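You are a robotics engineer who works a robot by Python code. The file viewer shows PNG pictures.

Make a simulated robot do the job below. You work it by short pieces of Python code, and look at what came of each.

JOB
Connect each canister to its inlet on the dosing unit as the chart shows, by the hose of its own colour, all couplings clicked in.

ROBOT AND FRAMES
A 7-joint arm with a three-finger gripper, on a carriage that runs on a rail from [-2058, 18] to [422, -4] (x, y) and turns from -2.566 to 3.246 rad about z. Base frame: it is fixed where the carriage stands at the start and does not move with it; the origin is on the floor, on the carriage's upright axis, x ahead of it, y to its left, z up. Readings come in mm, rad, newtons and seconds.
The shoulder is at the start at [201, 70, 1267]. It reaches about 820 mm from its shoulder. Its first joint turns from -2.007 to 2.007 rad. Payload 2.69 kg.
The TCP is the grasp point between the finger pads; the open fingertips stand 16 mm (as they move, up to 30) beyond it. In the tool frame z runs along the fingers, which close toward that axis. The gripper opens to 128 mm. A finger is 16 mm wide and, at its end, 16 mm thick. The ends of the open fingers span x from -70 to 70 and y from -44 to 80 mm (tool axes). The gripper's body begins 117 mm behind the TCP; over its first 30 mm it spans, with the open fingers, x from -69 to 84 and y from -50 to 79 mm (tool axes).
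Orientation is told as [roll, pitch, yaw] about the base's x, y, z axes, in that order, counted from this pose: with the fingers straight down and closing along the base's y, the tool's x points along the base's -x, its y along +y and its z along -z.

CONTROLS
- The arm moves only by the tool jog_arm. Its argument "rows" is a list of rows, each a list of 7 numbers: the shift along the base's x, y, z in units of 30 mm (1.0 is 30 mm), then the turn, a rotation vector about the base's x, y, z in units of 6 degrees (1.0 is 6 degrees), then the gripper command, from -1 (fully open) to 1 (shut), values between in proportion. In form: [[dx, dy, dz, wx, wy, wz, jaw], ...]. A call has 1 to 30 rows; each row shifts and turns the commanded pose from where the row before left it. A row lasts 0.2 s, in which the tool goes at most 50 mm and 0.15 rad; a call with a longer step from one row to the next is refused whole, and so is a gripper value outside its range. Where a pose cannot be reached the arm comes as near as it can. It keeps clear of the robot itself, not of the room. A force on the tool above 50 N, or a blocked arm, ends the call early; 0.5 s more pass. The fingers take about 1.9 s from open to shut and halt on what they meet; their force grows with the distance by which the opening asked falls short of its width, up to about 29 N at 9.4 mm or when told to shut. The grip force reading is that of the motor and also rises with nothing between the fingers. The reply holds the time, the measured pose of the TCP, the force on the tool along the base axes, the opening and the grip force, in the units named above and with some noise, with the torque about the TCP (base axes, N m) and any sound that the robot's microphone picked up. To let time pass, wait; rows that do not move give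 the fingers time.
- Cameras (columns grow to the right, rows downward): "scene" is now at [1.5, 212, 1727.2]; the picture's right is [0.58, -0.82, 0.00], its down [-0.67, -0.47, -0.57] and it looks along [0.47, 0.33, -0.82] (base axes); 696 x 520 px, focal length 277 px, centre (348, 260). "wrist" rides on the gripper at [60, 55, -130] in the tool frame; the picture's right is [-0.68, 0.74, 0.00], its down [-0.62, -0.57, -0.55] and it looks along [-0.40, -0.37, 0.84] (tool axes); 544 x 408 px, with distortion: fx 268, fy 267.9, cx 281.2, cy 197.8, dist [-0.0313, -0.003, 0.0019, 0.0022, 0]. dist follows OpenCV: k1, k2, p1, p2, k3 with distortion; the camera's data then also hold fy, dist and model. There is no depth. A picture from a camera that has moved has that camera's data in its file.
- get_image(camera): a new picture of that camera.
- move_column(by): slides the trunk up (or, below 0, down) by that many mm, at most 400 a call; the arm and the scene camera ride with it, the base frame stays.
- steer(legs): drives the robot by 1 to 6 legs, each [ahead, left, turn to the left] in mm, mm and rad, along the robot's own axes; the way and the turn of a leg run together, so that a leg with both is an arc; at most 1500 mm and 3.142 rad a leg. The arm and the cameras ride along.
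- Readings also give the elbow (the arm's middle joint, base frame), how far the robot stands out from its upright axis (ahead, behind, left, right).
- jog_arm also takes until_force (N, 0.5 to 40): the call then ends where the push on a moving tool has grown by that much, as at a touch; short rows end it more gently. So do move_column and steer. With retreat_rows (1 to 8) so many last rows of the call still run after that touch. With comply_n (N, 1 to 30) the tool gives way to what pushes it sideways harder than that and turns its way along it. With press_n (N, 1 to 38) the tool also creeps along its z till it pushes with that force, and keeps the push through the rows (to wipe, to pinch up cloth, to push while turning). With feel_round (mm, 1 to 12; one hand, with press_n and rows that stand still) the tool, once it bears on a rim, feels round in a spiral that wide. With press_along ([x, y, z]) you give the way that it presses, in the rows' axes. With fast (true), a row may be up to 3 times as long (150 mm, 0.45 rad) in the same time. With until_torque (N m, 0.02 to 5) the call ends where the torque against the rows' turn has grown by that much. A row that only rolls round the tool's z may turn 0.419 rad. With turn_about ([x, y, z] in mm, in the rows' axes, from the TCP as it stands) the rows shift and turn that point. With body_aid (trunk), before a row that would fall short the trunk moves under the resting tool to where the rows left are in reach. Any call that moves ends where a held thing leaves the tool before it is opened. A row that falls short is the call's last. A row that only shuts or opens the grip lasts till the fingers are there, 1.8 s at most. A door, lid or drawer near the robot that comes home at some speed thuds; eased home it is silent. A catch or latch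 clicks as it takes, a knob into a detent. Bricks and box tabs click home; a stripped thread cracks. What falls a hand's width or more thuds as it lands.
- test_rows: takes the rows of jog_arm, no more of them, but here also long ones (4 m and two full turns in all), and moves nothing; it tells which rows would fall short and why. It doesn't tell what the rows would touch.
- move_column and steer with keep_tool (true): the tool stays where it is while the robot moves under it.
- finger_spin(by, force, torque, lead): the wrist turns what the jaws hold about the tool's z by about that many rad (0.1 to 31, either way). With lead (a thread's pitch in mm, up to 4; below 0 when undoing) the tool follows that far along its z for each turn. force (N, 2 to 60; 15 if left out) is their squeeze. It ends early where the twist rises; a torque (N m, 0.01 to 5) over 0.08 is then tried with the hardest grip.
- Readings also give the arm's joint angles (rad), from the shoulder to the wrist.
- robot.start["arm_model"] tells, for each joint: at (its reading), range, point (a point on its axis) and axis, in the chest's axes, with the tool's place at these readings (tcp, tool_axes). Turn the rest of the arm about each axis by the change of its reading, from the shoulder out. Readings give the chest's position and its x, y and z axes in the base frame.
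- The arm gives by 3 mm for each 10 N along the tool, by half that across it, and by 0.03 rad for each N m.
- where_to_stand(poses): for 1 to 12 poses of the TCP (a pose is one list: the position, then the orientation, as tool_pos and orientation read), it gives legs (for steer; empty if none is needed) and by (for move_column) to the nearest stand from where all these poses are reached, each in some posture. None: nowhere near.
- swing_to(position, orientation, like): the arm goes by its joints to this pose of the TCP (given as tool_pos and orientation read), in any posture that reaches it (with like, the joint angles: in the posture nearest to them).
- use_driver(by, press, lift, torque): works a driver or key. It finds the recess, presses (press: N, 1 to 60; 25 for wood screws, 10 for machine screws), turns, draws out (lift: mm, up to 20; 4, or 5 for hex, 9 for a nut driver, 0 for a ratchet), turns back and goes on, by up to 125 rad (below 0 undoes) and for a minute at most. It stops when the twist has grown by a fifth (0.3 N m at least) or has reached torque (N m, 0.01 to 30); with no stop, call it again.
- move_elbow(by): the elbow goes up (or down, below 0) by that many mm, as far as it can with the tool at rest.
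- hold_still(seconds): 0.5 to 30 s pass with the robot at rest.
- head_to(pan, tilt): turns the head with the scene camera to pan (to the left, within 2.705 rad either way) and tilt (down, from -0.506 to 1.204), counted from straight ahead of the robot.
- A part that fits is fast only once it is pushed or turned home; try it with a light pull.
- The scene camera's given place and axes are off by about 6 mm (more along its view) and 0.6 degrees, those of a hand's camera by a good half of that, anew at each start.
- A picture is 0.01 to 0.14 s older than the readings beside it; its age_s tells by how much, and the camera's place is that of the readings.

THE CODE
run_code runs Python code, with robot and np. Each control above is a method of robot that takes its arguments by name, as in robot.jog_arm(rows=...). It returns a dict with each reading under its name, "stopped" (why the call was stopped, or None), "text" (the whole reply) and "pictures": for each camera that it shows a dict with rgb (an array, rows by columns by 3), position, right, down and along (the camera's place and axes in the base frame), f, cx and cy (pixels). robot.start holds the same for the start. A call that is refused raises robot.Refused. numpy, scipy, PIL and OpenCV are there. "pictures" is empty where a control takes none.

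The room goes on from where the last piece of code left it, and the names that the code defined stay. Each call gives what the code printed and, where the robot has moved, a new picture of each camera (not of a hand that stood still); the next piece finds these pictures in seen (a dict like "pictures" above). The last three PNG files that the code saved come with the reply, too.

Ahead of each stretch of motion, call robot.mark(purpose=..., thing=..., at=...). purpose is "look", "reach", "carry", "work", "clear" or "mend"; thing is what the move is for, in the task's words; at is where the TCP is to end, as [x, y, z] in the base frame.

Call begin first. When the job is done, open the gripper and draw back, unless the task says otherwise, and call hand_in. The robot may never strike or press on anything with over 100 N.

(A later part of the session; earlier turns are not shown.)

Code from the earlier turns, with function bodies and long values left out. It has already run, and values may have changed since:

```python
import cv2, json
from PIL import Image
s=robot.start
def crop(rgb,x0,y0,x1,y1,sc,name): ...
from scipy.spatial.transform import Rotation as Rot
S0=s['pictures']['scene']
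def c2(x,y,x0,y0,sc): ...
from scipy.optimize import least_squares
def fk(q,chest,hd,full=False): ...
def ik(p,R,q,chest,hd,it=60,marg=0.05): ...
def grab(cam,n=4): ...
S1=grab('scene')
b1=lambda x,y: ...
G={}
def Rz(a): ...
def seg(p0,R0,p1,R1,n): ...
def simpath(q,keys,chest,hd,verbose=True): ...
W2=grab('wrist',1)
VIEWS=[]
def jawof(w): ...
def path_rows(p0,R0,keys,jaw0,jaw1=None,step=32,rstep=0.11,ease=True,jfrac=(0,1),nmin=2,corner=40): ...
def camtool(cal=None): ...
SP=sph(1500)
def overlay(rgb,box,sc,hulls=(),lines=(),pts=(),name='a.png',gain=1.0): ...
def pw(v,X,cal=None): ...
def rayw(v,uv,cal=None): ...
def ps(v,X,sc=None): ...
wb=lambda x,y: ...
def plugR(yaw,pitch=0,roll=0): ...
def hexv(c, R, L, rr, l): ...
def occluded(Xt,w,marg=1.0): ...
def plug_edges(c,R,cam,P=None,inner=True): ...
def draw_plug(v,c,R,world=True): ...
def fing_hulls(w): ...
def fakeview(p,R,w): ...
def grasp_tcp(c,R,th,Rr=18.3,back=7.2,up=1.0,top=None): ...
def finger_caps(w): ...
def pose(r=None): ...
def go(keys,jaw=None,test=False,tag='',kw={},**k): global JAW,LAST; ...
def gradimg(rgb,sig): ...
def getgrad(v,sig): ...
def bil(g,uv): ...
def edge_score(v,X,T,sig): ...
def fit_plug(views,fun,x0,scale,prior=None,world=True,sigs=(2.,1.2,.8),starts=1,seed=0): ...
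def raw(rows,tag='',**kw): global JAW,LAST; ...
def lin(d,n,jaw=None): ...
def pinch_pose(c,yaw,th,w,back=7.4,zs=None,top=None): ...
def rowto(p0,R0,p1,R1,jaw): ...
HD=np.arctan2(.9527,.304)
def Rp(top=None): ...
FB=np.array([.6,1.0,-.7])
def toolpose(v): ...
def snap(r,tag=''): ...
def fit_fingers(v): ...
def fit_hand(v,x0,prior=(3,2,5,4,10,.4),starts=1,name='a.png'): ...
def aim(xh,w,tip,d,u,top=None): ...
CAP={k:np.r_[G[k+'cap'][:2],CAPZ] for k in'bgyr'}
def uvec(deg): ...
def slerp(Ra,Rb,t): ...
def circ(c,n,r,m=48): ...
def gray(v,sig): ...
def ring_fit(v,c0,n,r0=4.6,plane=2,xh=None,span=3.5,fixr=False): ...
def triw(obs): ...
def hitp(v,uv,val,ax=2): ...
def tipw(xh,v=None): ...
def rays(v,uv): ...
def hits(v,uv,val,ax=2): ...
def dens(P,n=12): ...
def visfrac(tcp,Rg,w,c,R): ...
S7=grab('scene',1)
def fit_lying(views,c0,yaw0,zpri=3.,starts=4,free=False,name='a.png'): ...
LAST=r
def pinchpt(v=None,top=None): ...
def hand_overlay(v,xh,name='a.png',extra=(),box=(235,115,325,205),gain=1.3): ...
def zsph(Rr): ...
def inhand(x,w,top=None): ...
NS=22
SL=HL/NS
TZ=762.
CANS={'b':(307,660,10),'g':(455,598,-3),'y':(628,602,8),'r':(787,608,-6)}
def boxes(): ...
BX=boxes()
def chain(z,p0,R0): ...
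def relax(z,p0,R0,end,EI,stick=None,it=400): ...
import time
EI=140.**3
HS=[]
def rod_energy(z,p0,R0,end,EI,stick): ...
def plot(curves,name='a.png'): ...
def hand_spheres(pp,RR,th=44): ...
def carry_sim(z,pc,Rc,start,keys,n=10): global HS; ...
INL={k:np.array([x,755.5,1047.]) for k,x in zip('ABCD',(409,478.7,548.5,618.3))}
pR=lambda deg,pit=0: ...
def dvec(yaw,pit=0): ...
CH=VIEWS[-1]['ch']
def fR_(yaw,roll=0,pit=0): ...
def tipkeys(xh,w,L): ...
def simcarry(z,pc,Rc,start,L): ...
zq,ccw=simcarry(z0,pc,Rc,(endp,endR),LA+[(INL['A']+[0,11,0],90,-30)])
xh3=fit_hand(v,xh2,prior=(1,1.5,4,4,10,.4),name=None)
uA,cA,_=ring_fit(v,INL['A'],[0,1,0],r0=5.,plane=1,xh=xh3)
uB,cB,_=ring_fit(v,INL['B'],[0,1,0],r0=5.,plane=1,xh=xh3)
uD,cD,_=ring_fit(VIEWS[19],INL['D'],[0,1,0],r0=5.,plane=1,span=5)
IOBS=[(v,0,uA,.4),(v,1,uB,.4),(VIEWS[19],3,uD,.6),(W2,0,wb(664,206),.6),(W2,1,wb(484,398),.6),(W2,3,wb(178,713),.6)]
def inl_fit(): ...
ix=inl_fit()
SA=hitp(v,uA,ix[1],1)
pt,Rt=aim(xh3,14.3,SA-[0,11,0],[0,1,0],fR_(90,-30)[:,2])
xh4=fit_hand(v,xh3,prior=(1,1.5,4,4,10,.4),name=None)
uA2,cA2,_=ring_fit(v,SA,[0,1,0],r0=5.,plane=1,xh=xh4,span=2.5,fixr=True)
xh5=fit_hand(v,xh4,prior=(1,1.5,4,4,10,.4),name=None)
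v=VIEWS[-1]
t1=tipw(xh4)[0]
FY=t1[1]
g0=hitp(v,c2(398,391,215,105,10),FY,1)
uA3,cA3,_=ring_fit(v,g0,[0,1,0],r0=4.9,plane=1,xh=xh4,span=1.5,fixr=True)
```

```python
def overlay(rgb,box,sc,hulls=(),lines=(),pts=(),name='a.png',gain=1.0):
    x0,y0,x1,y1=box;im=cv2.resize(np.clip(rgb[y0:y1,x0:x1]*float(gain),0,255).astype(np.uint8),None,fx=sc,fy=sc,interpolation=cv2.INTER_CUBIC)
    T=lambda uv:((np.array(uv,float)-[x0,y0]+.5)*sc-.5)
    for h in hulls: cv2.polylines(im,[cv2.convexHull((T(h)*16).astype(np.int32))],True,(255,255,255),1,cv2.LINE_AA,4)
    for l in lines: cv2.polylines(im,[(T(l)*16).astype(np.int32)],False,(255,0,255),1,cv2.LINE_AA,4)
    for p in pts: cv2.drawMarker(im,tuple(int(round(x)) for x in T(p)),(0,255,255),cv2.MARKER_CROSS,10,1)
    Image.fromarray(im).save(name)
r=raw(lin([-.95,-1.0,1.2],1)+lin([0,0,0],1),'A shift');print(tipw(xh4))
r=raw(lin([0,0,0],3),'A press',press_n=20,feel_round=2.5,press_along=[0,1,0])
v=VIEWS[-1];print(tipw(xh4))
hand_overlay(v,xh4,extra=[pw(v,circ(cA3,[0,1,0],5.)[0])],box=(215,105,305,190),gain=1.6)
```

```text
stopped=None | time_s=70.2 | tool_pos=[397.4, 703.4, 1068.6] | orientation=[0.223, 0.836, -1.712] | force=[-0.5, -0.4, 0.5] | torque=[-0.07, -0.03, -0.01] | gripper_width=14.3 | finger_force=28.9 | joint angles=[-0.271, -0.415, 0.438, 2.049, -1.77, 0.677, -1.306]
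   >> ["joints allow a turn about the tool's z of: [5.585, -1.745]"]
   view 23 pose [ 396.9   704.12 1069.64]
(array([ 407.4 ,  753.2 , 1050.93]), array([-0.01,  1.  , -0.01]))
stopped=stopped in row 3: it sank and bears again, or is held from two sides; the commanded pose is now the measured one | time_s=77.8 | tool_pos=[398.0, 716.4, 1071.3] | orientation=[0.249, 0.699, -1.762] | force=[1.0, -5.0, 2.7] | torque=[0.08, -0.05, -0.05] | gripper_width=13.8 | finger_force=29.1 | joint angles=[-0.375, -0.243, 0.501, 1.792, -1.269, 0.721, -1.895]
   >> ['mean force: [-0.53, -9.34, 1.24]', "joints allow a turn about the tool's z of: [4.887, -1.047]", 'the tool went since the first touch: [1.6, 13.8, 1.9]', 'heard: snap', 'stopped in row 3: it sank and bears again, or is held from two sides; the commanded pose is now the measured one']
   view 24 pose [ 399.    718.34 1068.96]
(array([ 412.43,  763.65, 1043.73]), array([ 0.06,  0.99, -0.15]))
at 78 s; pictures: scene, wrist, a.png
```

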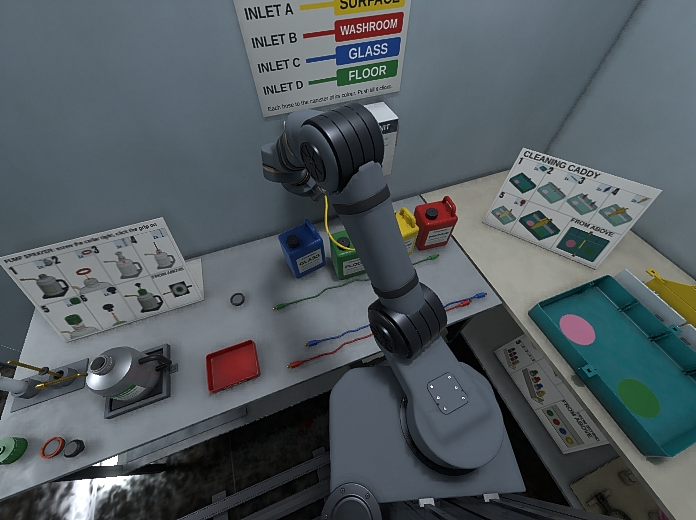

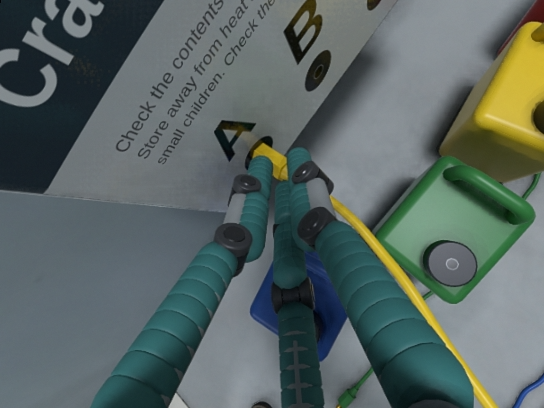

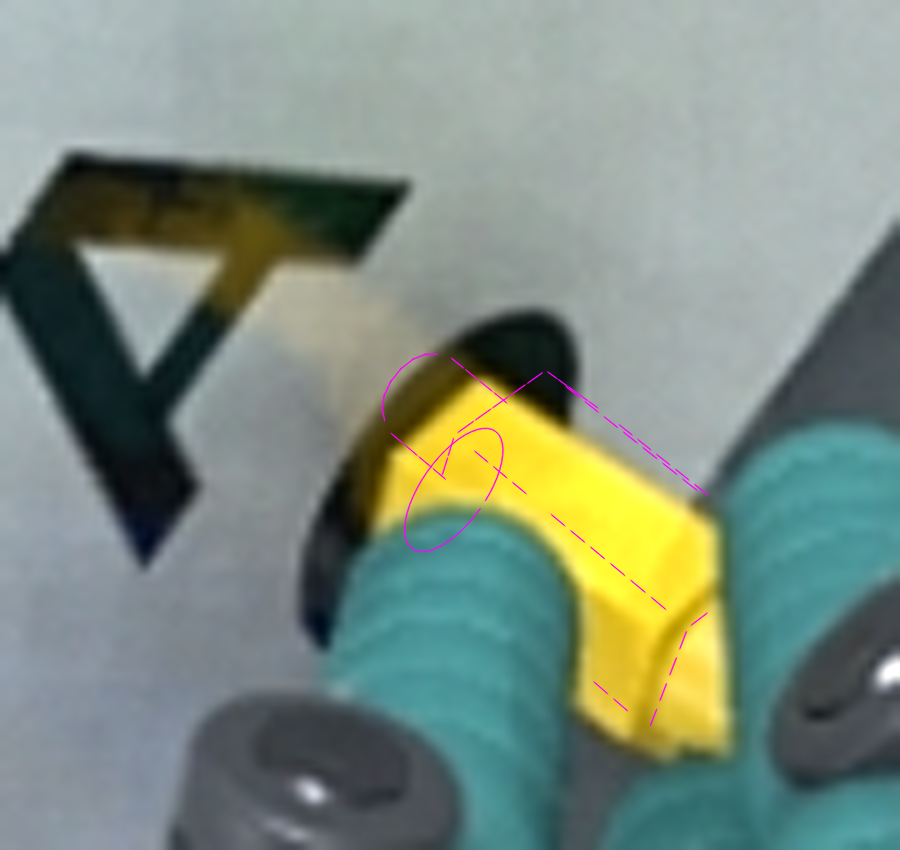

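```python
r=raw(lin([0,-3.2,0],2)+lin([0,0,0],2),'A pull')
```

```text
stopped=None | time_s=78.6 | tool_pos=[398.1, 716.3, 1071.2] | orientation=[0.246, 0.702, -1.759] | force=[-0.5, -0.8, 2.4] | torque=[0.12, -0.05, -0.08] | gripper_width=13.8 | finger_force=28.8 | joint angles=[-0.374, -0.246, 0.494, 1.801, -1.278, 0.717, -1.885]
   >> ['mean force: [-0.12, -0.36, 1.42]', "joints allow a turn about the tool's z of: [4.887, -1.047]"]
   view 25 pose [ 397.64  717.88 1070.3 ]
at 79 s; pictures: scene, wrist
```

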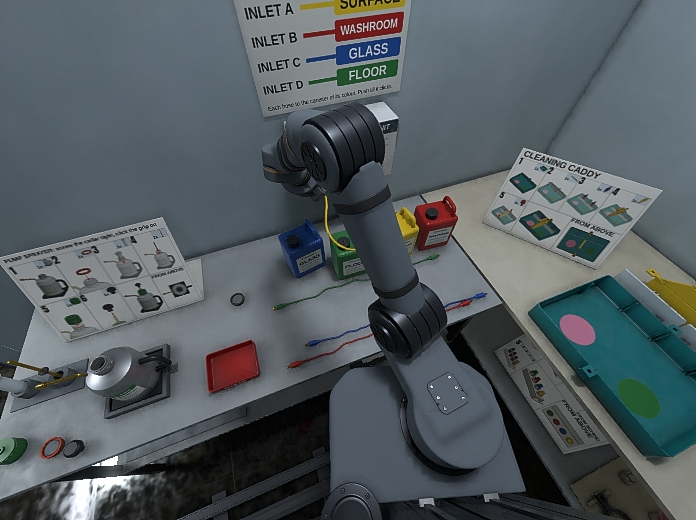

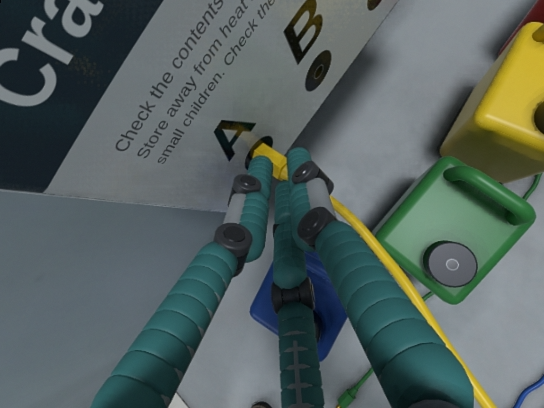

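```python
r=raw(lin([0,-2.2,0],1)+lin([0,0,0],2),'A pull2')
gc=np.array([180.,532,770]);ims=[]
for top,th in((1,43),(2,43)):
    tcp,Rg=pinch_pose(gc,np.pi,th,14,back=17.5,top=top)
    for off,w in(([30,0,35],30),([0,0,0],13)):
        fv=fakeview(tcp+off,Rg,w);overlay(np.zeros((408,544,3),np.uint8),(230,80,350,210),3,fing_hulls(w),draw_plug(fv,gc,plugR(np.pi)),name='b.png');ims.append(np.array(Image.open('b.png')))
    print(top,'cam',tcp+Rg@camtool()[0],'wrist',tcp-Rg[:,2]*280)
Image.fromarray(np.hstack(ims)).save('b.png')
cs=np.array([[a,b,c] for a in(-1,1) for b in(-1,1) for c in(-1,1)]);E=[(i,j) for i in range(8) for j in range(i) if np.abs(cs[i]-cs[j]).sum()==2]
overlay(W2['rgb'],(220,20,460,270),4,[],[pw(W2,(c+(cs*h)@Rb.T)[[i,j]]) for c,Rb,h in BX[:-1] if h[0]!=16 for i,j in E],name='a.png')
```

```text
stopped=None | time_s=79.3 | tool_pos=[398.4, 715.7, 1069.9] | orientation=[0.246, 0.707, -1.754] | force=[-0.8, 3.9, 2.7] | torque=[0.28, -0.05, -0.01] | gripper_width=13.8 | finger_force=28.8 | joint angles=[-0.372, -0.25, 0.49, 1.815, -1.297, 0.709, -1.861]
   >> ['mean force: [-0.05, 3.74, 2.57]', "joints allow a turn about the tool's z of: [4.887, -1.047]"]
   view 26 pose [ 397.28  717.49 1069.84]
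1 cam [270.36 470.91 924.61] wrist [413.4  532.   981.89]
2 cam [291.23 610.75 902.23] wrist [413.4  532.   981.89]
at 79 s; pictures: scene, wrist, b.png, a.png
```

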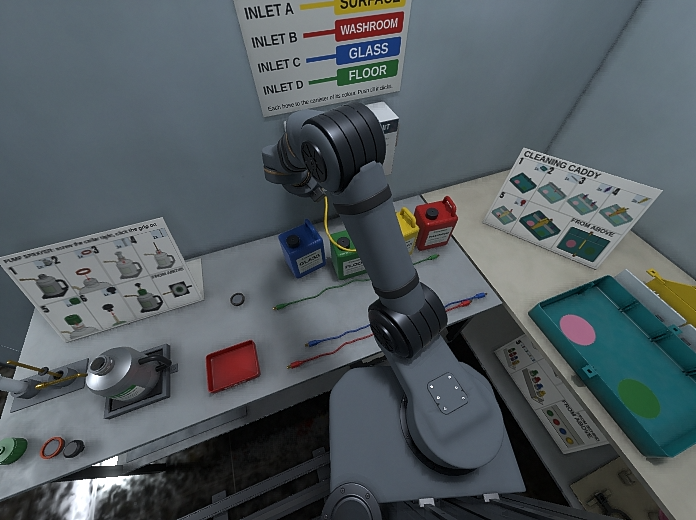

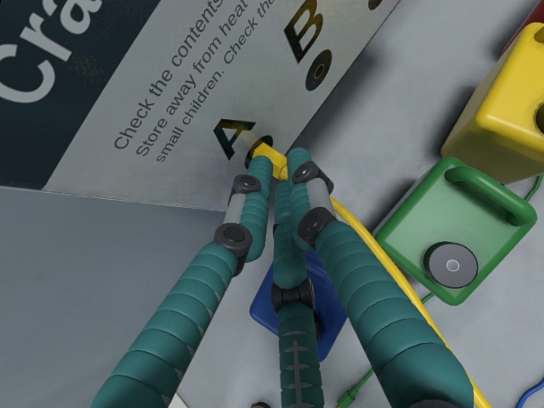

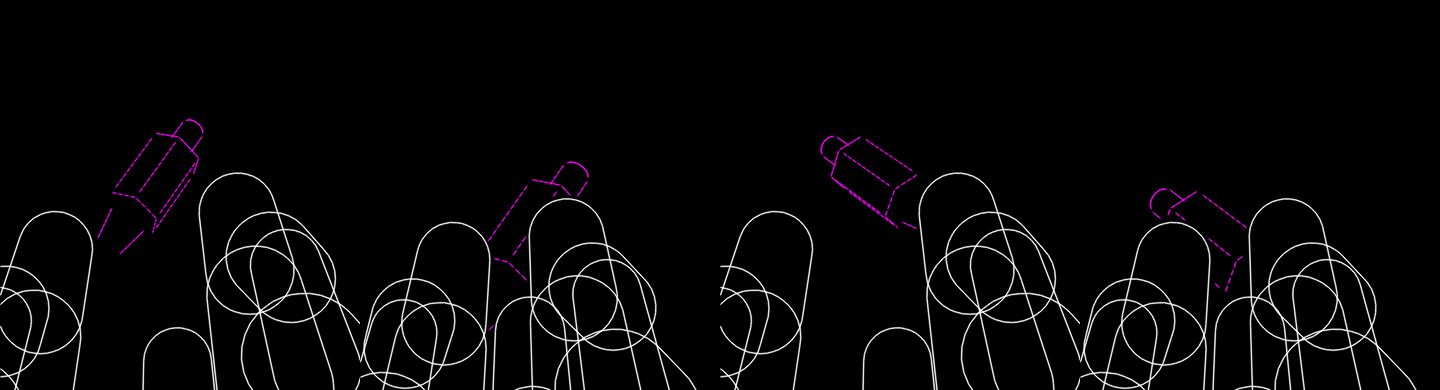

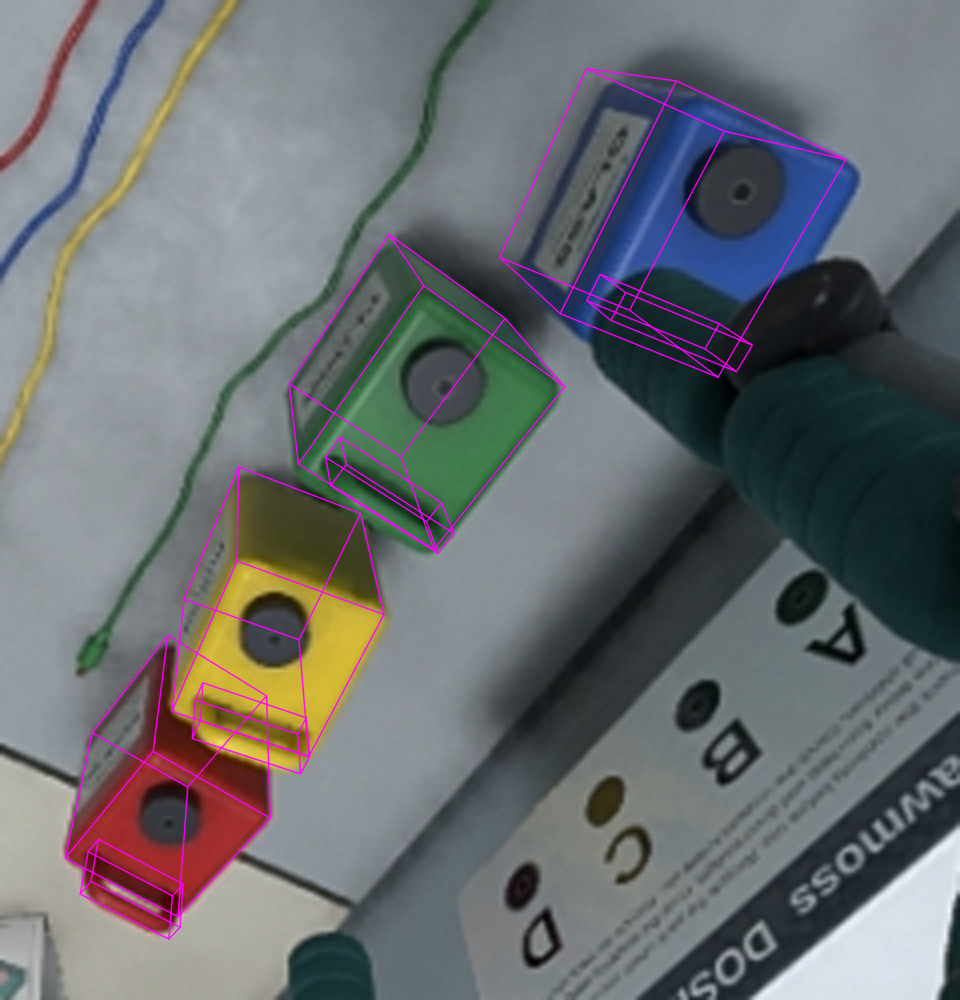

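```python
CANS['b']=(308,671,10);CANS['g']=(456,600,-3);CAP['g'][:2]=G['gcap'][:2];BX=boxes()
S8=grab('scene',1);YL=ccw[-1]
overlay(S8['rgb'],(270,150,470,300),5,[],[ps(S8,YL)],name='a.png')
def free_sim(p0,yaw0,keys,mu=.5,obst=(),n=12,hand=True):
    """first plug held (frame x = along the hose); keys: (tip, plug R)"""
    global HS
    flip=Rz(np.pi);R=plugR(yaw0);pp=np.array(p0,float)-R[:,0]*25;z=np.zeros((NS+1,3));z[:,2]=.03*np.sin(np.arange(NS+1)*1.3);z=z.ravel()
    HS=[];z=relax(z,pp,R@flip,None,EI,it=50);P=chain(z,pp,R@flip)[0];out=[P]
    for t,R1 in keys:
        p1=np.array(t,float)-R1[:,0]*48;m=max(4,int(np.linalg.norm(p1-pp)/n+Rot.from_matrix(R1@R.T).magnitude()/.08))
        for a,b in seg(pp,R,p1,R1,m):
            HS=list(obst)+(hand_spheres(a,b) if hand else []);z=relax(z,a,b@flip,None,EI,stick=(P,mu),it=80);P=chain(z,a,b@flip)[0]
        pp,R=a,b;out.append(P)
    HS=[];d=P[-1]-P[-2];c=P[-2]+d/30*25;yw=np.arctan2(d[1],d[0])
    print('  free plug',c.round(),'yaw %.0f pitch %.0f'%(np.degrees(yw),np.degrees(np.arcsin(-d[2]/30))),'wrist',(c-plugR(yw)[:,0]*238+[0,0,210]).round())
    return out,z
def dR(u,pit=90): return plugR(np.radians(u),np.radians(pit))
t0=time.time()
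for mu in(.3,.8):
    o,_=free_sim([138,388,770],np.pi,[((120,394,830),dR(180,6)),((215,420,900),dR(180,31)),((555,480,980),dR(179,80)),((602,588,980),dR(178)),((602,588,927),dR(178))],mu=mu)
print(time.time()-t0)
```

```text
free plug [956. 331. 759.] yaw -36 pitch 13 wrist [763. 471. 969.]
  free plug [859. 346. 759.] yaw -83 pitch 11 wrist [829. 582. 969.]
19.856868028640747
at 79 s; pictures: a.png
```

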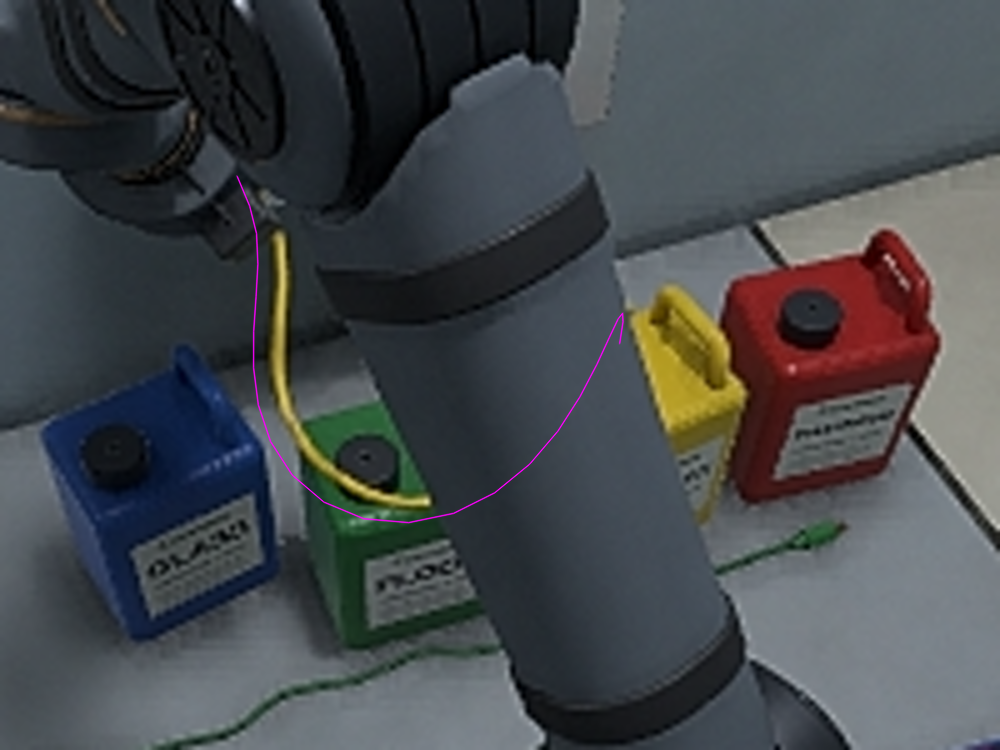

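```python
Yd=dens(YL[2:-2],2)+[8,8,-5];YOB=[(c,15) for c in Yd]
_HSold=None
def rod_energy(z,p0,R0,end,EI,stick):
    P,F,Re=chain(z,p0,R0);w=z.reshape(-1,3);k=np.ones((NS+1,1))*np.array([.8,1,1])*EI/SL;k[[0,-1]]*=2
    m=np.full(NS+2,SL);m[-1]=120.;E=.5*(k*w*w).sum()+(m*P[:,2]).sum();Gd=np.zeros_like(P);Gd[:,2]=m;kc=25.
    pen=np.maximum(TZ+5-P[:,2],0);pen[-1]=max(TZ+12-P[-1,2],0);E+=.5*kc*(pen**2).sum();Gd[:,2]-=kc*pen
    q=np.einsum('bni,bij->bnj',P[None]-BC[:,None],BR);d=np.abs(q)-BH[:,None]+6;o=np.maximum(d,0);n=np.linalg.norm(o,axis=2);sd=np.minimum(n+np.minimum(d.max(2),0)-10,0)
    if sd.min()<0:
        g=np.where((n>0)[...,None],o/(n[...,None]+1e-9),np.eye(3)[d.argmax(2)])*np.sign(q);E+=.5*kc*(sd**2).sum();Gd+=np.einsum('bnj,bij->ni',kc*sd[...,None]*g,BR)
    if len(HS):
        C=np.array([c for c,_ in HS]);rad=np.array([r_ for _,r_ in HS]);q=P[None]-C[:,None];n=np.linalg.norm(q,axis=2);sd=np.minimum(n-rad[:,None],0);E+=.5*kc*(sd**2).sum();Gd+=((kc*sd/n)[...,None]*q).sum(0)
    Tq=np.zeros(3)
    if end is not None:
        e=P[-2]-end[0];E+=.5*60*e@e;Gd[-2]+=60*e;rv=Rot.from_matrix(Re@end[1].T).as_rotvec();E+=.5*6e5*rv@rv;Tq=6e5*rv
    if stick is not None:
        P0,mu=stick;N=np.maximum(TZ+5-P0[:,2],0)*kc;N[-1]=max(TZ+12-P0[-1,2],0)*kc;d=(P-P0)[:,:2];n=np.sqrt((d*d).sum(1)+1);f=mu*N;E+=(f*n).sum();Gd[:,:2]+=f[:,None]*d/n[:,None]
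    Fs=np.cumsum(Gd[::-1],0)[::-1];Ms=np.cumsum(np.cross(P,Gd)[::-1],0)[::-1]
    M=Ms[1:]-np.cross(P[:-1],Fs[1:])+Tq;Ml=np.einsum('nij,ni->nj',F,M)
    c1=np.cross(w,Ml);g=Ml-.5*c1+np.cross(w,c1)/6+k*w
    return E/1e4,g.ravel()/1e4
BC=np.array([b[0] for b in BX]);BR=np.array([b[1] for b in BX]);BH=np.array([b[2] for b in BX])
t0=time.time()
for mu in(.3,.5):
    o,_=free_sim([138,388,770],np.pi,[((120,394,830),dR(180,6)),((215,420,900),dR(180,31)),((555,480,980),dR(179,80)),((602,588,980),dR(178)),((602,588,927),dR(178))],mu=mu)
cur=[]
for name,K,col in[('a',[((150,500,830),dR(178,10)),((230,420,950),dR(165,50)),((360,440,1070),dR(150,88)),((430,587,1070),dR(150)),((430,587,927),dR(150))],(0,150,0)),
  ('b',[((150,500,830),dR(178,10)),((250,440,980),dR(175,50)),((380,500,1070),dR(170,88)),((430,587,1060),dR(170)),((430,587,927),dR(170))],(0,0,255))]:
    o,zg=free_sim([180,532,770],np.pi,K,mu=.4,obst=YOB);cur+=[(P,col,1) for P in o[1:-1]]+[(o[-1],col,3)]
plot(cur+[(YL,(230,180,0),2)]);print(time.time()-t0)
```

```text
free plug [893. 339. 764.] yaw -72 pitch 6 wrist [818. 564. 974.]
  free plug [851. 337. 764.] yaw -85 pitch 7 wrist [829. 574. 974.]
  free plug [697. 514. 765.] yaw 36 pitch 1 wrist [503. 375. 975.]
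  free plug [726. 527. 764.] yaw 39 pitch 13 wrist [539. 379. 974.]
30.255155086517334
at 79 s; pictures: a.png
```

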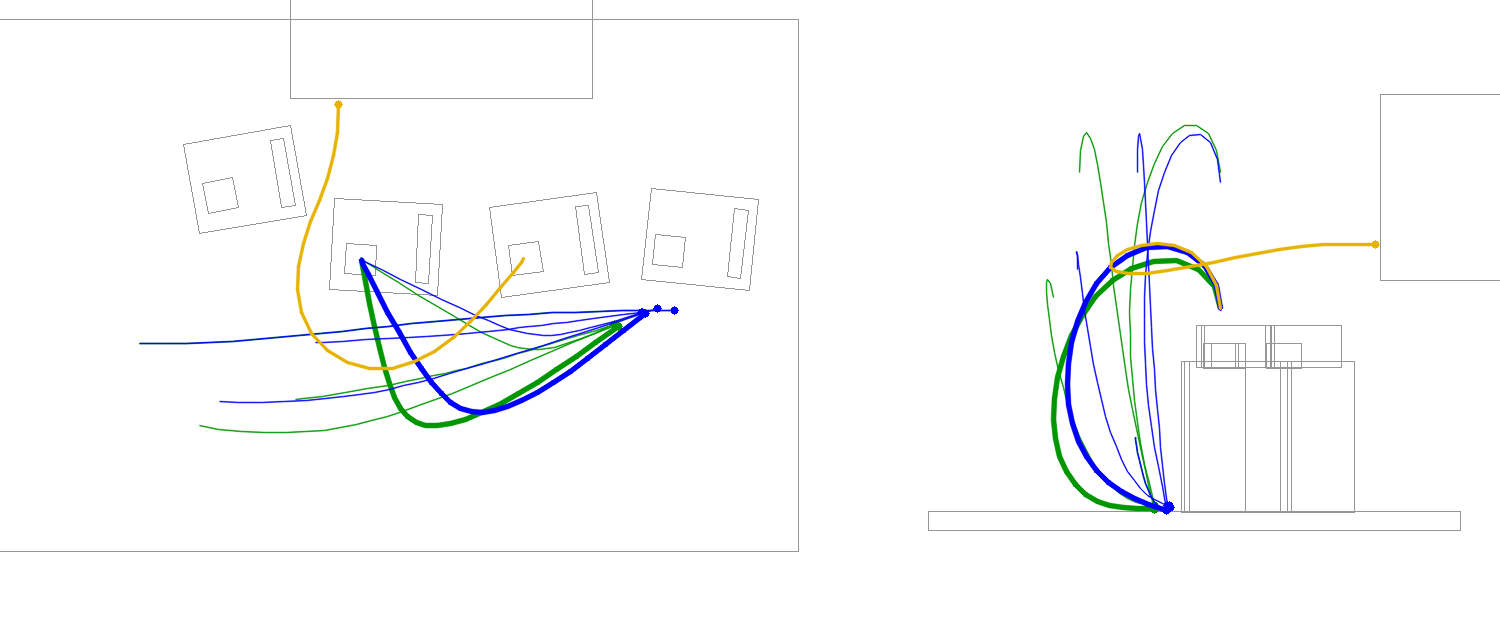

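```python
t0=time.time()
o,_=free_sim([138,388,770],np.pi,[((120,394,830),dR(180,6)),((215,420,900),dR(180,31)),((555,480,980),dR(179,80)),((602,588,980),dR(178)),((602,588,927),dR(178))],mu=.17,n=20)
cur=[]
KS={'a':[((150,500,830),dR(178,10)),((230,420,950),dR(165,50)),((360,440,1070),dR(150,88)),((430,587,1070),dR(150)),((430,587,927),dR(150))],
 'c':[((140,480,830),dR(178,10)),((170,370,950),dR(165,50)),((300,360,1070),dR(150,88)),((430,587,1070),dR(150)),((430,587,927),dR(150))],
 'd':[((140,480,830),dR(178,10)),((170,370,950),dR(175,50)),((330,340,1070),dR(180,88)),((430,587,1070),dR(180)),((430,587,927),dR(180))]}
for (name,K),col in zip(KS.items(),[(0,150,0),(0,0,255),(255,0,0)]):
    for mu in(.17,.3):
        print(name,mu,end='');o,zg=free_sim([180,532,770],np.pi,K,mu=mu,obst=YOB,n=20);cur+=[(o[-1],col,2 if mu<.2 else 1)]
plot(cur+[(YL,(230,180,0),2)]);print(time.time()-t0)
```

```text
free plug [955. 329. 764.] yaw -36 pitch 9 wrist [763. 470. 974.]
a 0.17  free plug [702. 505. 765.] yaw 33 pitch 1 wrist [502. 375. 975.]
a 0.3  free plug [694. 513. 765.] yaw 36 pitch 1 wrist [501. 374. 975.]
c 0.17  free plug [621. 469. 765.] yaw 24 pitch 1 wrist [403. 374. 975.]
c 0.3  free plug [618. 482. 765.] yaw 27 pitch 1 wrist [405. 375. 975.]
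d 0.17  free plug [639. 488. 765.] yaw 30 pitch 1 wrist [432. 370. 975.]
d 0.3  free plug [636. 496. 765.] yaw 31 pitch 1 wrist [433. 372. 975.]
38.8589289188385
at 79 s; pictures: a.png
```

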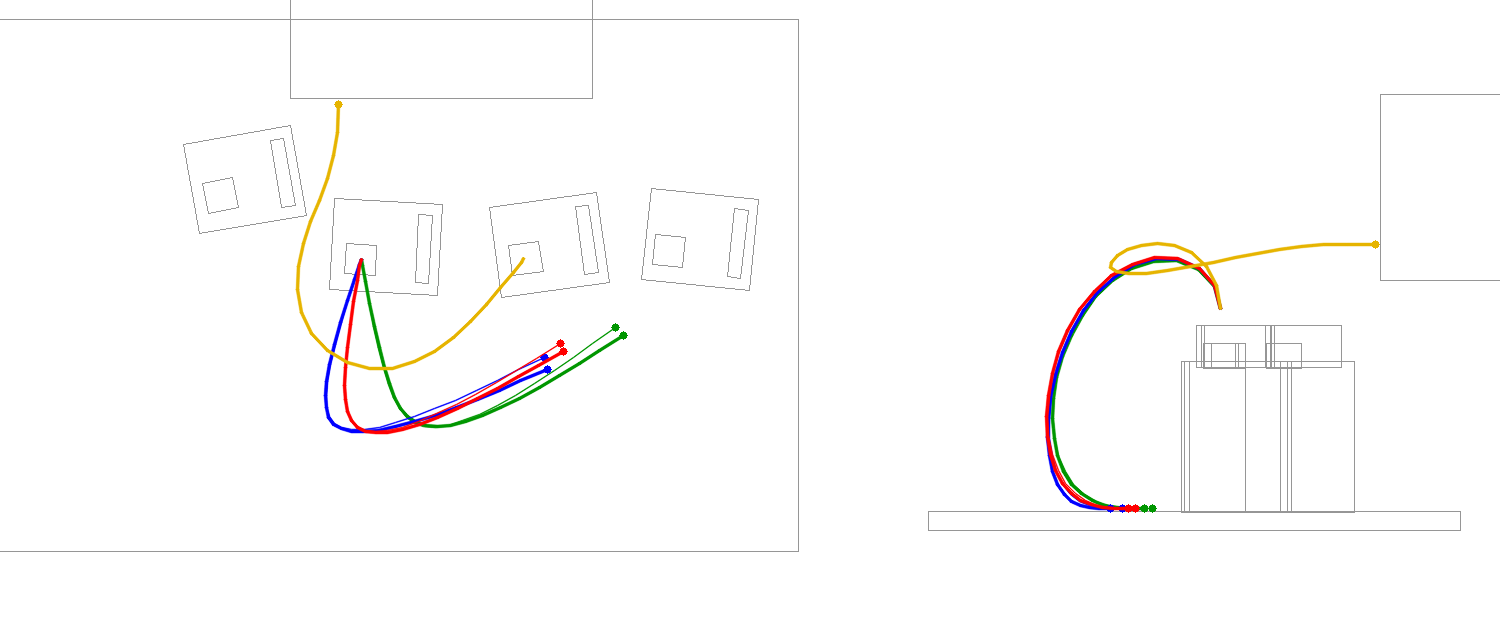

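```python
def match_curve(S,spx,v,wpx):
    wd=dens(wpx);o2,D2=rayw(v,wd)
    for q in spx:
        o1,d1=rays(S,q);n=np.cross(d1,D2);n/=np.linalg.norm(n,axis=1)[:,None];e=n@(o2-o1)
        idx=[i for i in range(len(e)-1) if e[i]*e[i+1]<0] or [int(np.argmin(np.abs(e)))];out=[]
        for i in idx:
            t=np.linalg.lstsq(np.stack([d1,-D2[i]],1),o2-o1,rcond=None)[0];out.append((np.round(o1+d1*t[0]).tolist(),round(float(abs(e[i])),1)))
        print(np.round(q),out)
match_curve(S8,[c2(*q,270,150,5) for q in[(280,240),(280,300),(277,370),(290,420),(330,468),(380,496),(425,502)]],VIEWS[26],[(337,203),(360,226),(385,258),(415,295),(445,340),(470,378),(488,406)])
print([hits(S8,c2(*q,270,150,5),1020).round() for q in[(290,420),(330,468),(380,496),(425,502)]])
a=hits(S1,b1(125,127),770);b=hits(S1,b1(200,121),770);print(a,b,hits(S1,b1(158,125),770),hits(S1,b1(280,118),770))
a=hits(S8,(274,309.3),770);print(a)
crop(S8['rgb'],265,280,335,325,14,'a.png')
```

```text
[326. 198.] [([409.0, 669.0, 1057.0], 2.0)]
[326. 210.] [([408.0, 681.0, 997.0], 0.1), ([393.0, 619.0, 1059.0], 0.0)]
[325. 224.] [([375.0, 572.0, 1056.0], 0.0)]
[328. 234.] [([408.0, 690.0, 874.0], 0.3), ([386.0, 599.0, 980.0], 0.2)]
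[336. 243.] [([406.0, 589.0, 937.0], 21.6)]
[346. 249.] [([433.0, 572.0, 916.0], 52.3)]
[355. 250.] [([435.0, 501.0, 995.0], 79.6)]
[array([ 378.,  565., 1020.]), array([ 387.,  524., 1020.]), array([ 406.,  496., 1020.]), array([ 427.,  483., 1020.])]
[153.7  533.35 770.  ] [210.46 533.42 770.  ] [178.67 532.9  770.  ] [271.21 530.93 770.  ]
[158.04 527.83 770.  ]
at 79 s; pictures: a.png
```

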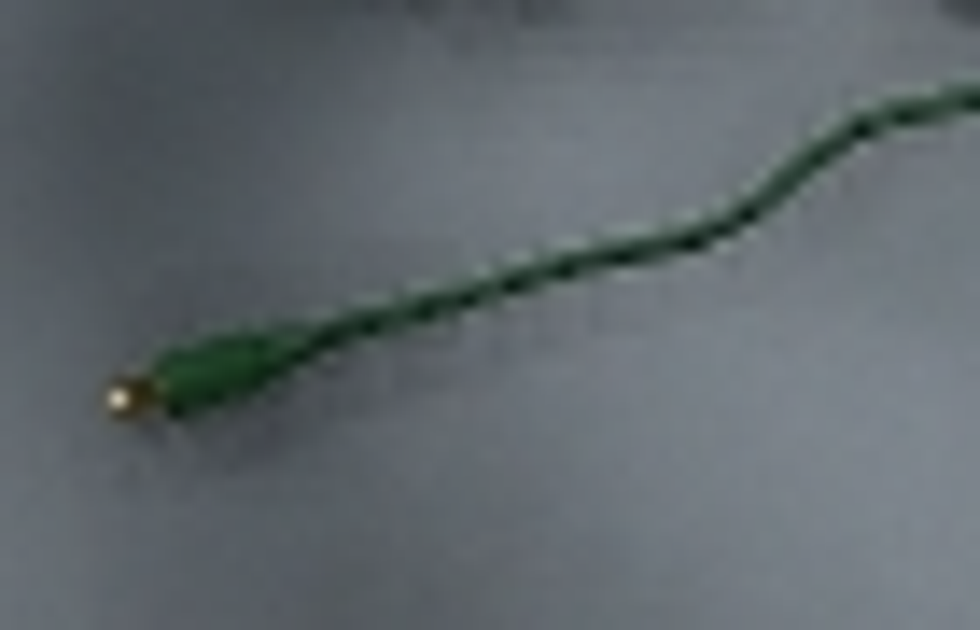

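```python
gc=np.array([179.,532.5,770.2])
tcp,Rg=pinch_pose(gc,np.radians(178),43,14,back=17.5,top=1)
for up in(15,25,35,50):print(up,[round(float(visfrac(tcp+[b,-s_,up],Rg,30,gc,plugR(np.pi))),2) for s_ in(0,20) for b in(0,10,20)])
p,R=pose()
keysG=[(p-R[:,2]*75,R),(np.array([250,570,1110.]),slerp(R,Rg,.35)),(np.array([170,420,980.]),slerp(R,Rg,.85)),(np.array([195,425,850.]),Rg),(tcp+[5,-12,25],Rg)]
q,_=simpath(np.array(LAST['joint angles']),[('k',a,b) for a,b in keysG]+[('g',tcp,Rg)],CH+FB,HD)
print(fk(q,CH+FB,HD,True)[2].round(),np.degrees(Rot.from_matrix(Rg@R.T).magnitude()))
rows=path_rows(p,R,keysG,1,step=32,rstep=.13,corner=60);print(len(rows),robot.test_rows(rows=rows)['text'])
```

```text
15 [0.91, 0.9, 0.85, 0.29, 0.21, 0.21]
25 [0.83, 0.93, 1.0, 0.52, 0.44, 0.3]
35 [0.68, 0.84, 0.94, 0.85, 0.68, 0.53]
50 [0.41, 0.62, 0.81, 0.91, 1.0, 0.95]
  k          [-0.43 -0.28  0.3   1.88 -1.19  0.86 -2.02] err 0.000 rot 0 trav 0.8
  k          [ 0.03 -1.29  0.2   2.51 -2.33  0.9  -1.37] err 0.000 rot 62 trav 4.6
  k          [ 0.64 -2.08  0.5   2.23 -2.8   0.46 -2.  ] err 0.368 rot 88 trav 5.6
  k          [ 1.61 -2.3   1.6   0.5  -1.89 -1.19 -2.92] err 0.507 rot 26 trav 8.9
  k          [ 1.36 -1.99  1.77  0.26 -1.87 -1.18 -2.95] err 0.135 rot 0 trav 1.5
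  g          [ 1.2  -1.86  1.86  0.18 -1.88 -1.16 -2.95] err 0.000 rot 0 trav 0.5
[[ 420.   55. 1071.]
 [ 577.   64. 1151.]
 [ 577.   64. 1171.]
 [ 488.  314. 1056.]
 [ 460.  391. 1053.]
 [ 412.  524.  982.]
 [ 361.  526.  934.]] 176.32261612813485
Traceback (most recent call last):
  File "code62", line 9, in <module>
    rows=path_rows(p,R,keysG,1,step=32,rstep=.13,corner=60);print(len(rows),robot.test_rows(rows=rows)['text'])
                                                                            ~~~~~~~~~~~~~~~^^^^^^^^^^^
Refused: the rows must be a list of 1 to 30 entries
at 79 s; pictures: none, as the robot has not moved
```

```python
def jkeys(q0,q1,pos,fr):
    return [(np.array(pp,float),fk(np.array(q0)+(np.array(q1)-np.array(q0))*f,CH+FB,HD)[1]) for pp,f in zip(pos,fr)]
qn=np.array(LAST['joint angles'])
q0,e=ik(p-R[:,2]*75,R,qn,CH+FB,HD)
q1,e=ik(np.array([195,425,870.]),Rg,[-.8,.9,1.0,2.2,1.1,1.0,-2.2],CH+FB,HD);print(q0,q1,e)
for f in(0,.25,.5,.75,1):
    a,b=fk(q0+(q1-q0)*f,CH+FB,HD);print(f,a,b[:,2])
keysG=[(p-R[:,2]*75,R)]+jkeys(q0,q1,[(290,600,1110),(225,520,1075),(185,445,990)],(.25,.5,.75))+[(np.array([190,425,870.]),Rg),(tcp+[10,-3,28],Rg)]
q,_=simpath(qn,[('k',a,b) for a,b in keysG]+[('g',tcp,Rg)],CH+FB,HD)
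print(fk(q,CH+FB,HD,True)[2].round())
rows=path_rows(p,R,keysG[:-1],1,step=34,rstep=.135,corner=60);print(len(rows))
if len(rows)<=30:print(robot.test_rows(rows=rows)['text'])
```

```text
[-0.44 -0.27  0.3   1.88 -1.19  0.86 -2.02] [-0.94  0.92  1.    2.35  1.27  0.92 -2.1 ] 1.6374131343946818e-06
0 [ 370.69  674.3  1125.09] [ 0.35  0.58 -0.74]
0.25 [371.26 534.46 977.86] [ 0.24  0.01 -0.97]
0.5 [298.42 419.39 917.88] [-0.17 -0.36 -0.92]
0.75 [215.45 393.   900.87] [-0.59 -0.31 -0.75]
1 [195. 425. 870.] [-0.73  0.03 -0.68]
  k          [-0.43 -0.28  0.3   1.88 -1.19  0.86 -2.02] err 0.000 rot 0 trav 0.8
  k          [-0.56 -0.13  0.58  1.19 -0.77  1.76 -2.43] err 0.000 rot 46 trav 3.0
  k          [-0.57  0.01  0.63  1.3  -0.33  1.86 -2.03] err 0.000 rot 47 trav 1.6
  k          [-0.7   0.36  0.6   2.05  0.44  1.2  -1.75] err 0.000 rot 48 trav 3.0
  k          [-0.91  0.87  1.    2.37  1.32  0.92 -2.13] err 0.000 rot 48 trav 3.0
  k          [-0.7   0.58  1.21  1.89  1.11  0.97 -1.76] err 0.000 rot 0 trav 1.8
  g          [-0.71  0.57  1.3   1.8   1.15  0.96 -1.78] err 0.000 rot 0 trav 0.3
[[ 420.   55. 1071.]
 [ 358.  199. 1151.]
 [ 358.  199. 1171.]
 [ 405.  481. 1213.]
 [ 411.  519. 1140.]
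 [ 412.  524.  982.]
 [ 361.  526.  934.]]
28
every row is in reach
at 79 s; pictures: scene, wrist
```

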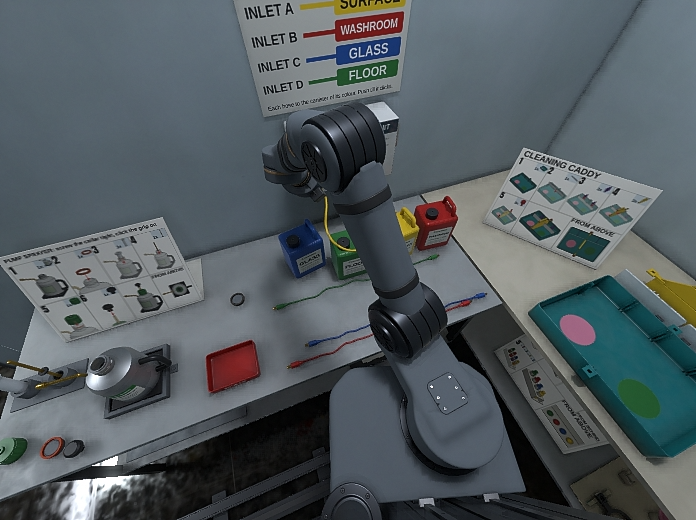

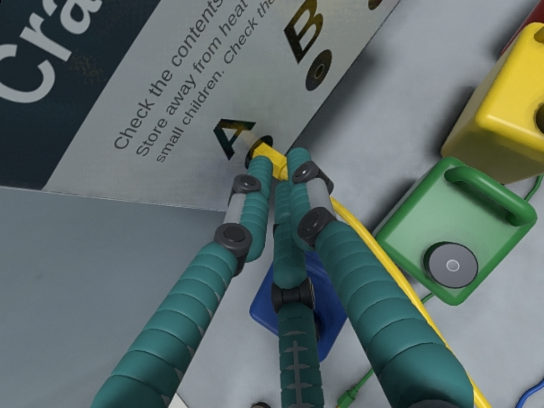

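```python
ims=[]
for S,vv in((S8,VIEWS[26]),(S7,VIEWS[14])):
    P=fk(vv['q'],vv['ch']+FB,vv['hd'],True)[2];u=ps(S,P[5])[0];x0=int(u[0]-55);y0=int(u[1]-55)
    overlay(S['rgb'],(x0,y0,x0+110,y0+110),5,[ps(S,P[5]+SP*r_) for r_ in(45,60)],[ps(S,P[3:7])],name='a.png',gain=1.3);ims.append(np.array(Image.open('a.png')))
P=fk(s['joint angles'],s['chest position'],0,True)[2];u=ps(S0,P[5])[0];print(u)
overlay(S0['rgb'],(516,0,696,183),3,[ps(S0,P[5]+SP*r_) for r_ in(45,60)],[ps(S0,P[3:7])],name='a.png',gain=1.3);ims.append(np.vstack([np.array(Image.open('a.png')),np.zeros((1,540,3),np.uint8)]))
Image.fromarray(np.hstack(ims)).save('a.png')
Pq,Aq=fk(q,CH+FB,HD,True)[2:];print(Aq[5])
```

```text
[698.9  25.8]
[-0.22  0.86 -0.47]
at 79 s; pictures: a.png
```

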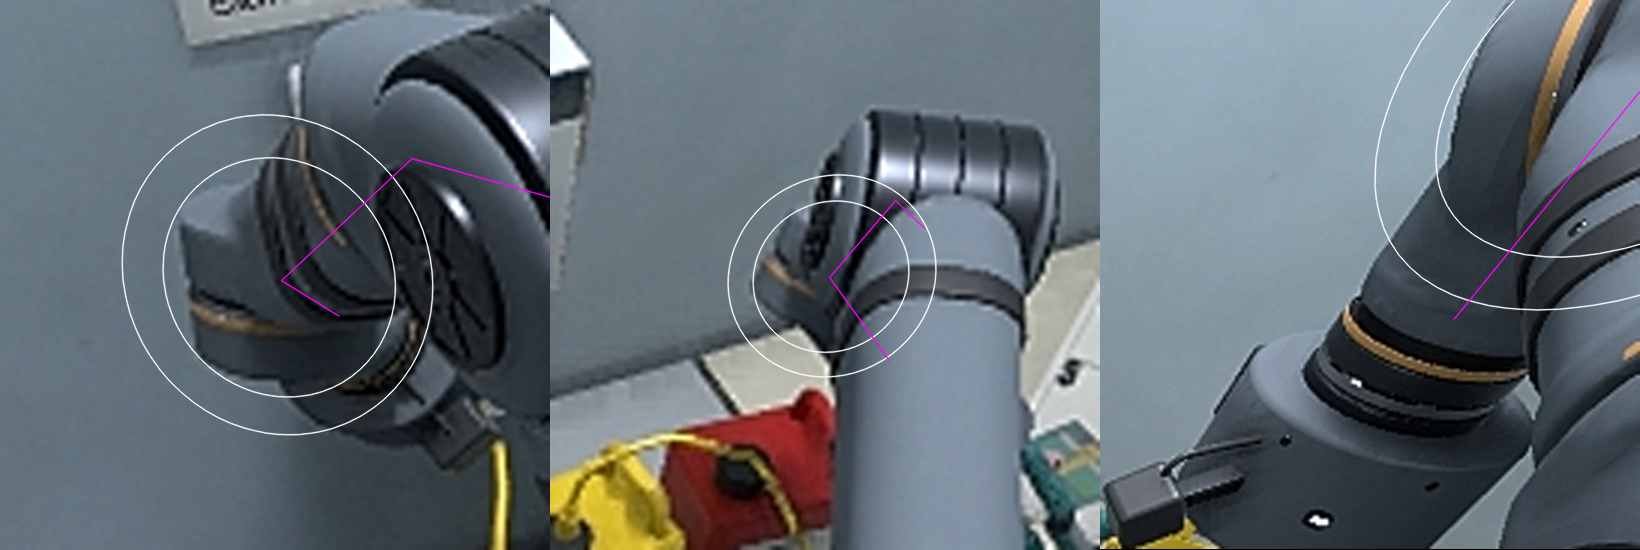

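```python
p,R=pose()
robot.mark(purpose='clear',thing='yellow hose coupling on inlet A',at=[float(a) for a in p-R[:,2]*75])
r=raw([[0]*6+[jawof(21)],[*(-R[:,2]*6/30+[0,-.05,0]),0,0,0,jawof(21)],[*(-R[:,2]*12/30),0,0,0,jawof(30)]],'A open')
p,R=pose();TOP=1
tcp,Rg=pinch_pose(gc,np.radians(175),43,14,back=17.5)
robot.mark(purpose='reach',thing='green hose, left plug',at=[float(a) for a in tcp])
q1,e=ik(np.array([195,425,870.]),Rg,q1,CH+FB,HD)
keysG=[(p-R[:,2]*57,R)]+jkeys(q0,q1,[(290,600,1110),(225,520,1075),(185,445,990)],(.25,.5,.75))+[(np.array([190,428,870.]),Rg)]
r=go(keysG,step=33,rstep=.13,corner=60,tag='gnear front')
S9=grab('scene',1)
x=fit_lying([VIEWS[-1]],gc,np.pi,zpri=.1)
```

```text
stopped=None | time_s=81.2 | tool_pos=[392.3, 704.2, 1082.6] | orientation=[0.244, 0.7, -1.758] | force=[0.0, 0.4, 0.0] | torque=[0.02, 0.03, 0.0] | gripper_width=29.9 | finger_force=0.0 | joint angles=[-0.382, -0.258, 0.435, 1.845, -1.257, 0.738, -1.906]
   >> ["joints allow a turn about the tool's z of: [4.887, -1.047]"]
   view 27 pose [ 392.5   703.84 1082.08]
stopped=None | time_s=87.5 | tool_pos=[189.6, 425.2, 871.8] | orientation=[0.825, -0.005, 1.484] | force=[0.3, -0.4, -0.6] | torque=[-0.02, -0.02, -0.03] | gripper_width=29.9 | finger_force=0.1 | joint angles=[-0.93, 0.908, 0.997, 2.4, 1.368, 0.939, -2.175]
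   >> ["joints allow a turn about the tool's z of: [5.411, -1.396]"]
   view 28 err [ 0.17 -1.8   0.96] [ 0.22  0.23 -0.01] read-cam [-0.57 -1.    0.84]
plug [183.68 530.56 770.2 ] yaw 190.4 roll -0.3 pitch 0.0 score 6.23
at 87 s; pictures: scene, wrist, a.png
```

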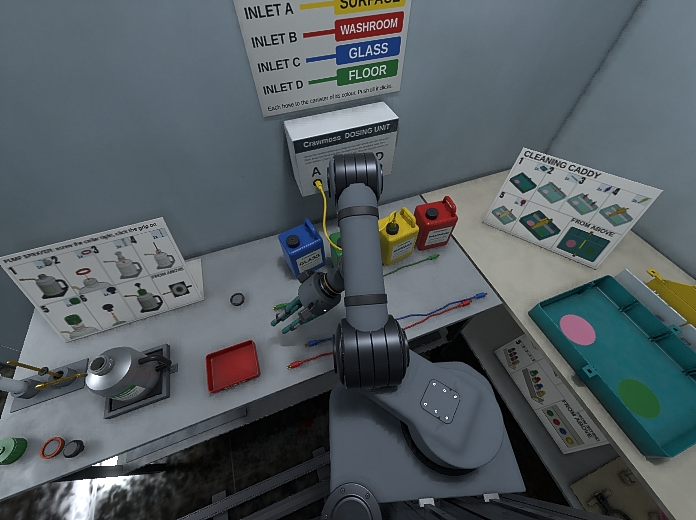

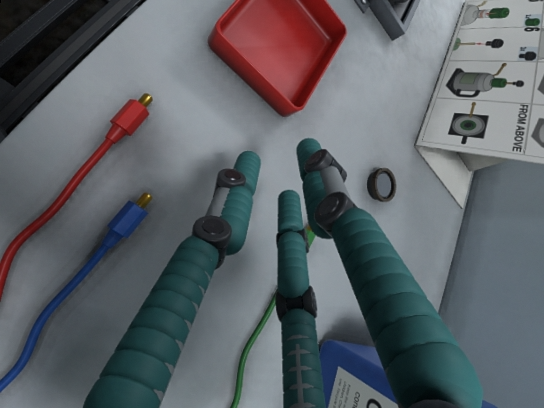

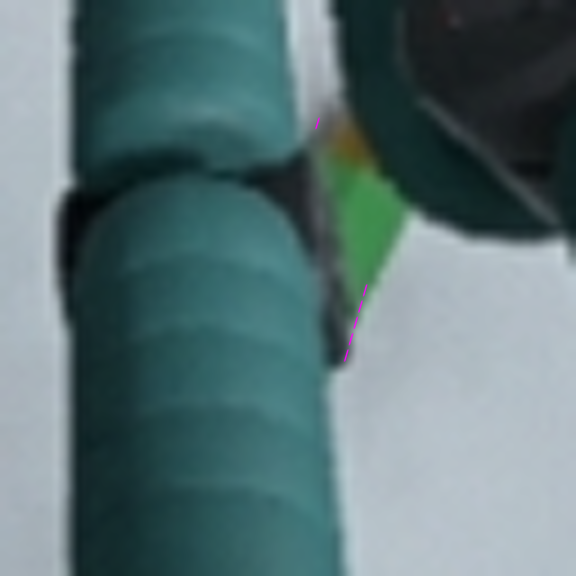

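```python
r=go([(tcp+[8,-30,32],Rg),(tcp+[8,-2,22],Rg)],step=16,jaw=jawof(27),tag='gnear hover')
x=fit_lying([VIEWS[-1]],gc,np.pi,zpri=.1)
S10=grab('scene',1);crop(S10['rgb'],260,160,430,330,6,'b.png')
```

```text
stopped=None | time_s=89.9 | tool_pos=[216.4, 527.9, 813.8] | orientation=[0.819, 0.001, 1.48] | force=[0.5, -0.1, 0.3] | torque=[-0.04, 0.02, 0.07] | gripper_width=27.1 | finger_force=0.1 | joint angles=[-0.733, 0.628, 1.213, 1.915, 1.189, 0.96, -1.806]
   >> ["joints allow a turn about the tool's z of: [4.887, -1.745]"]
   view 29 err [0.01 0.62 0.38] [-0.05  0.06 -0.17] read-cam [ 0.88 -0.73  0.49]
plug [178.96 532.13 770.21] yaw 179.6 roll 4.9 pitch -0.4 score 4.63
at 90 s; pictures: scene, wrist, a.png, b.png
```

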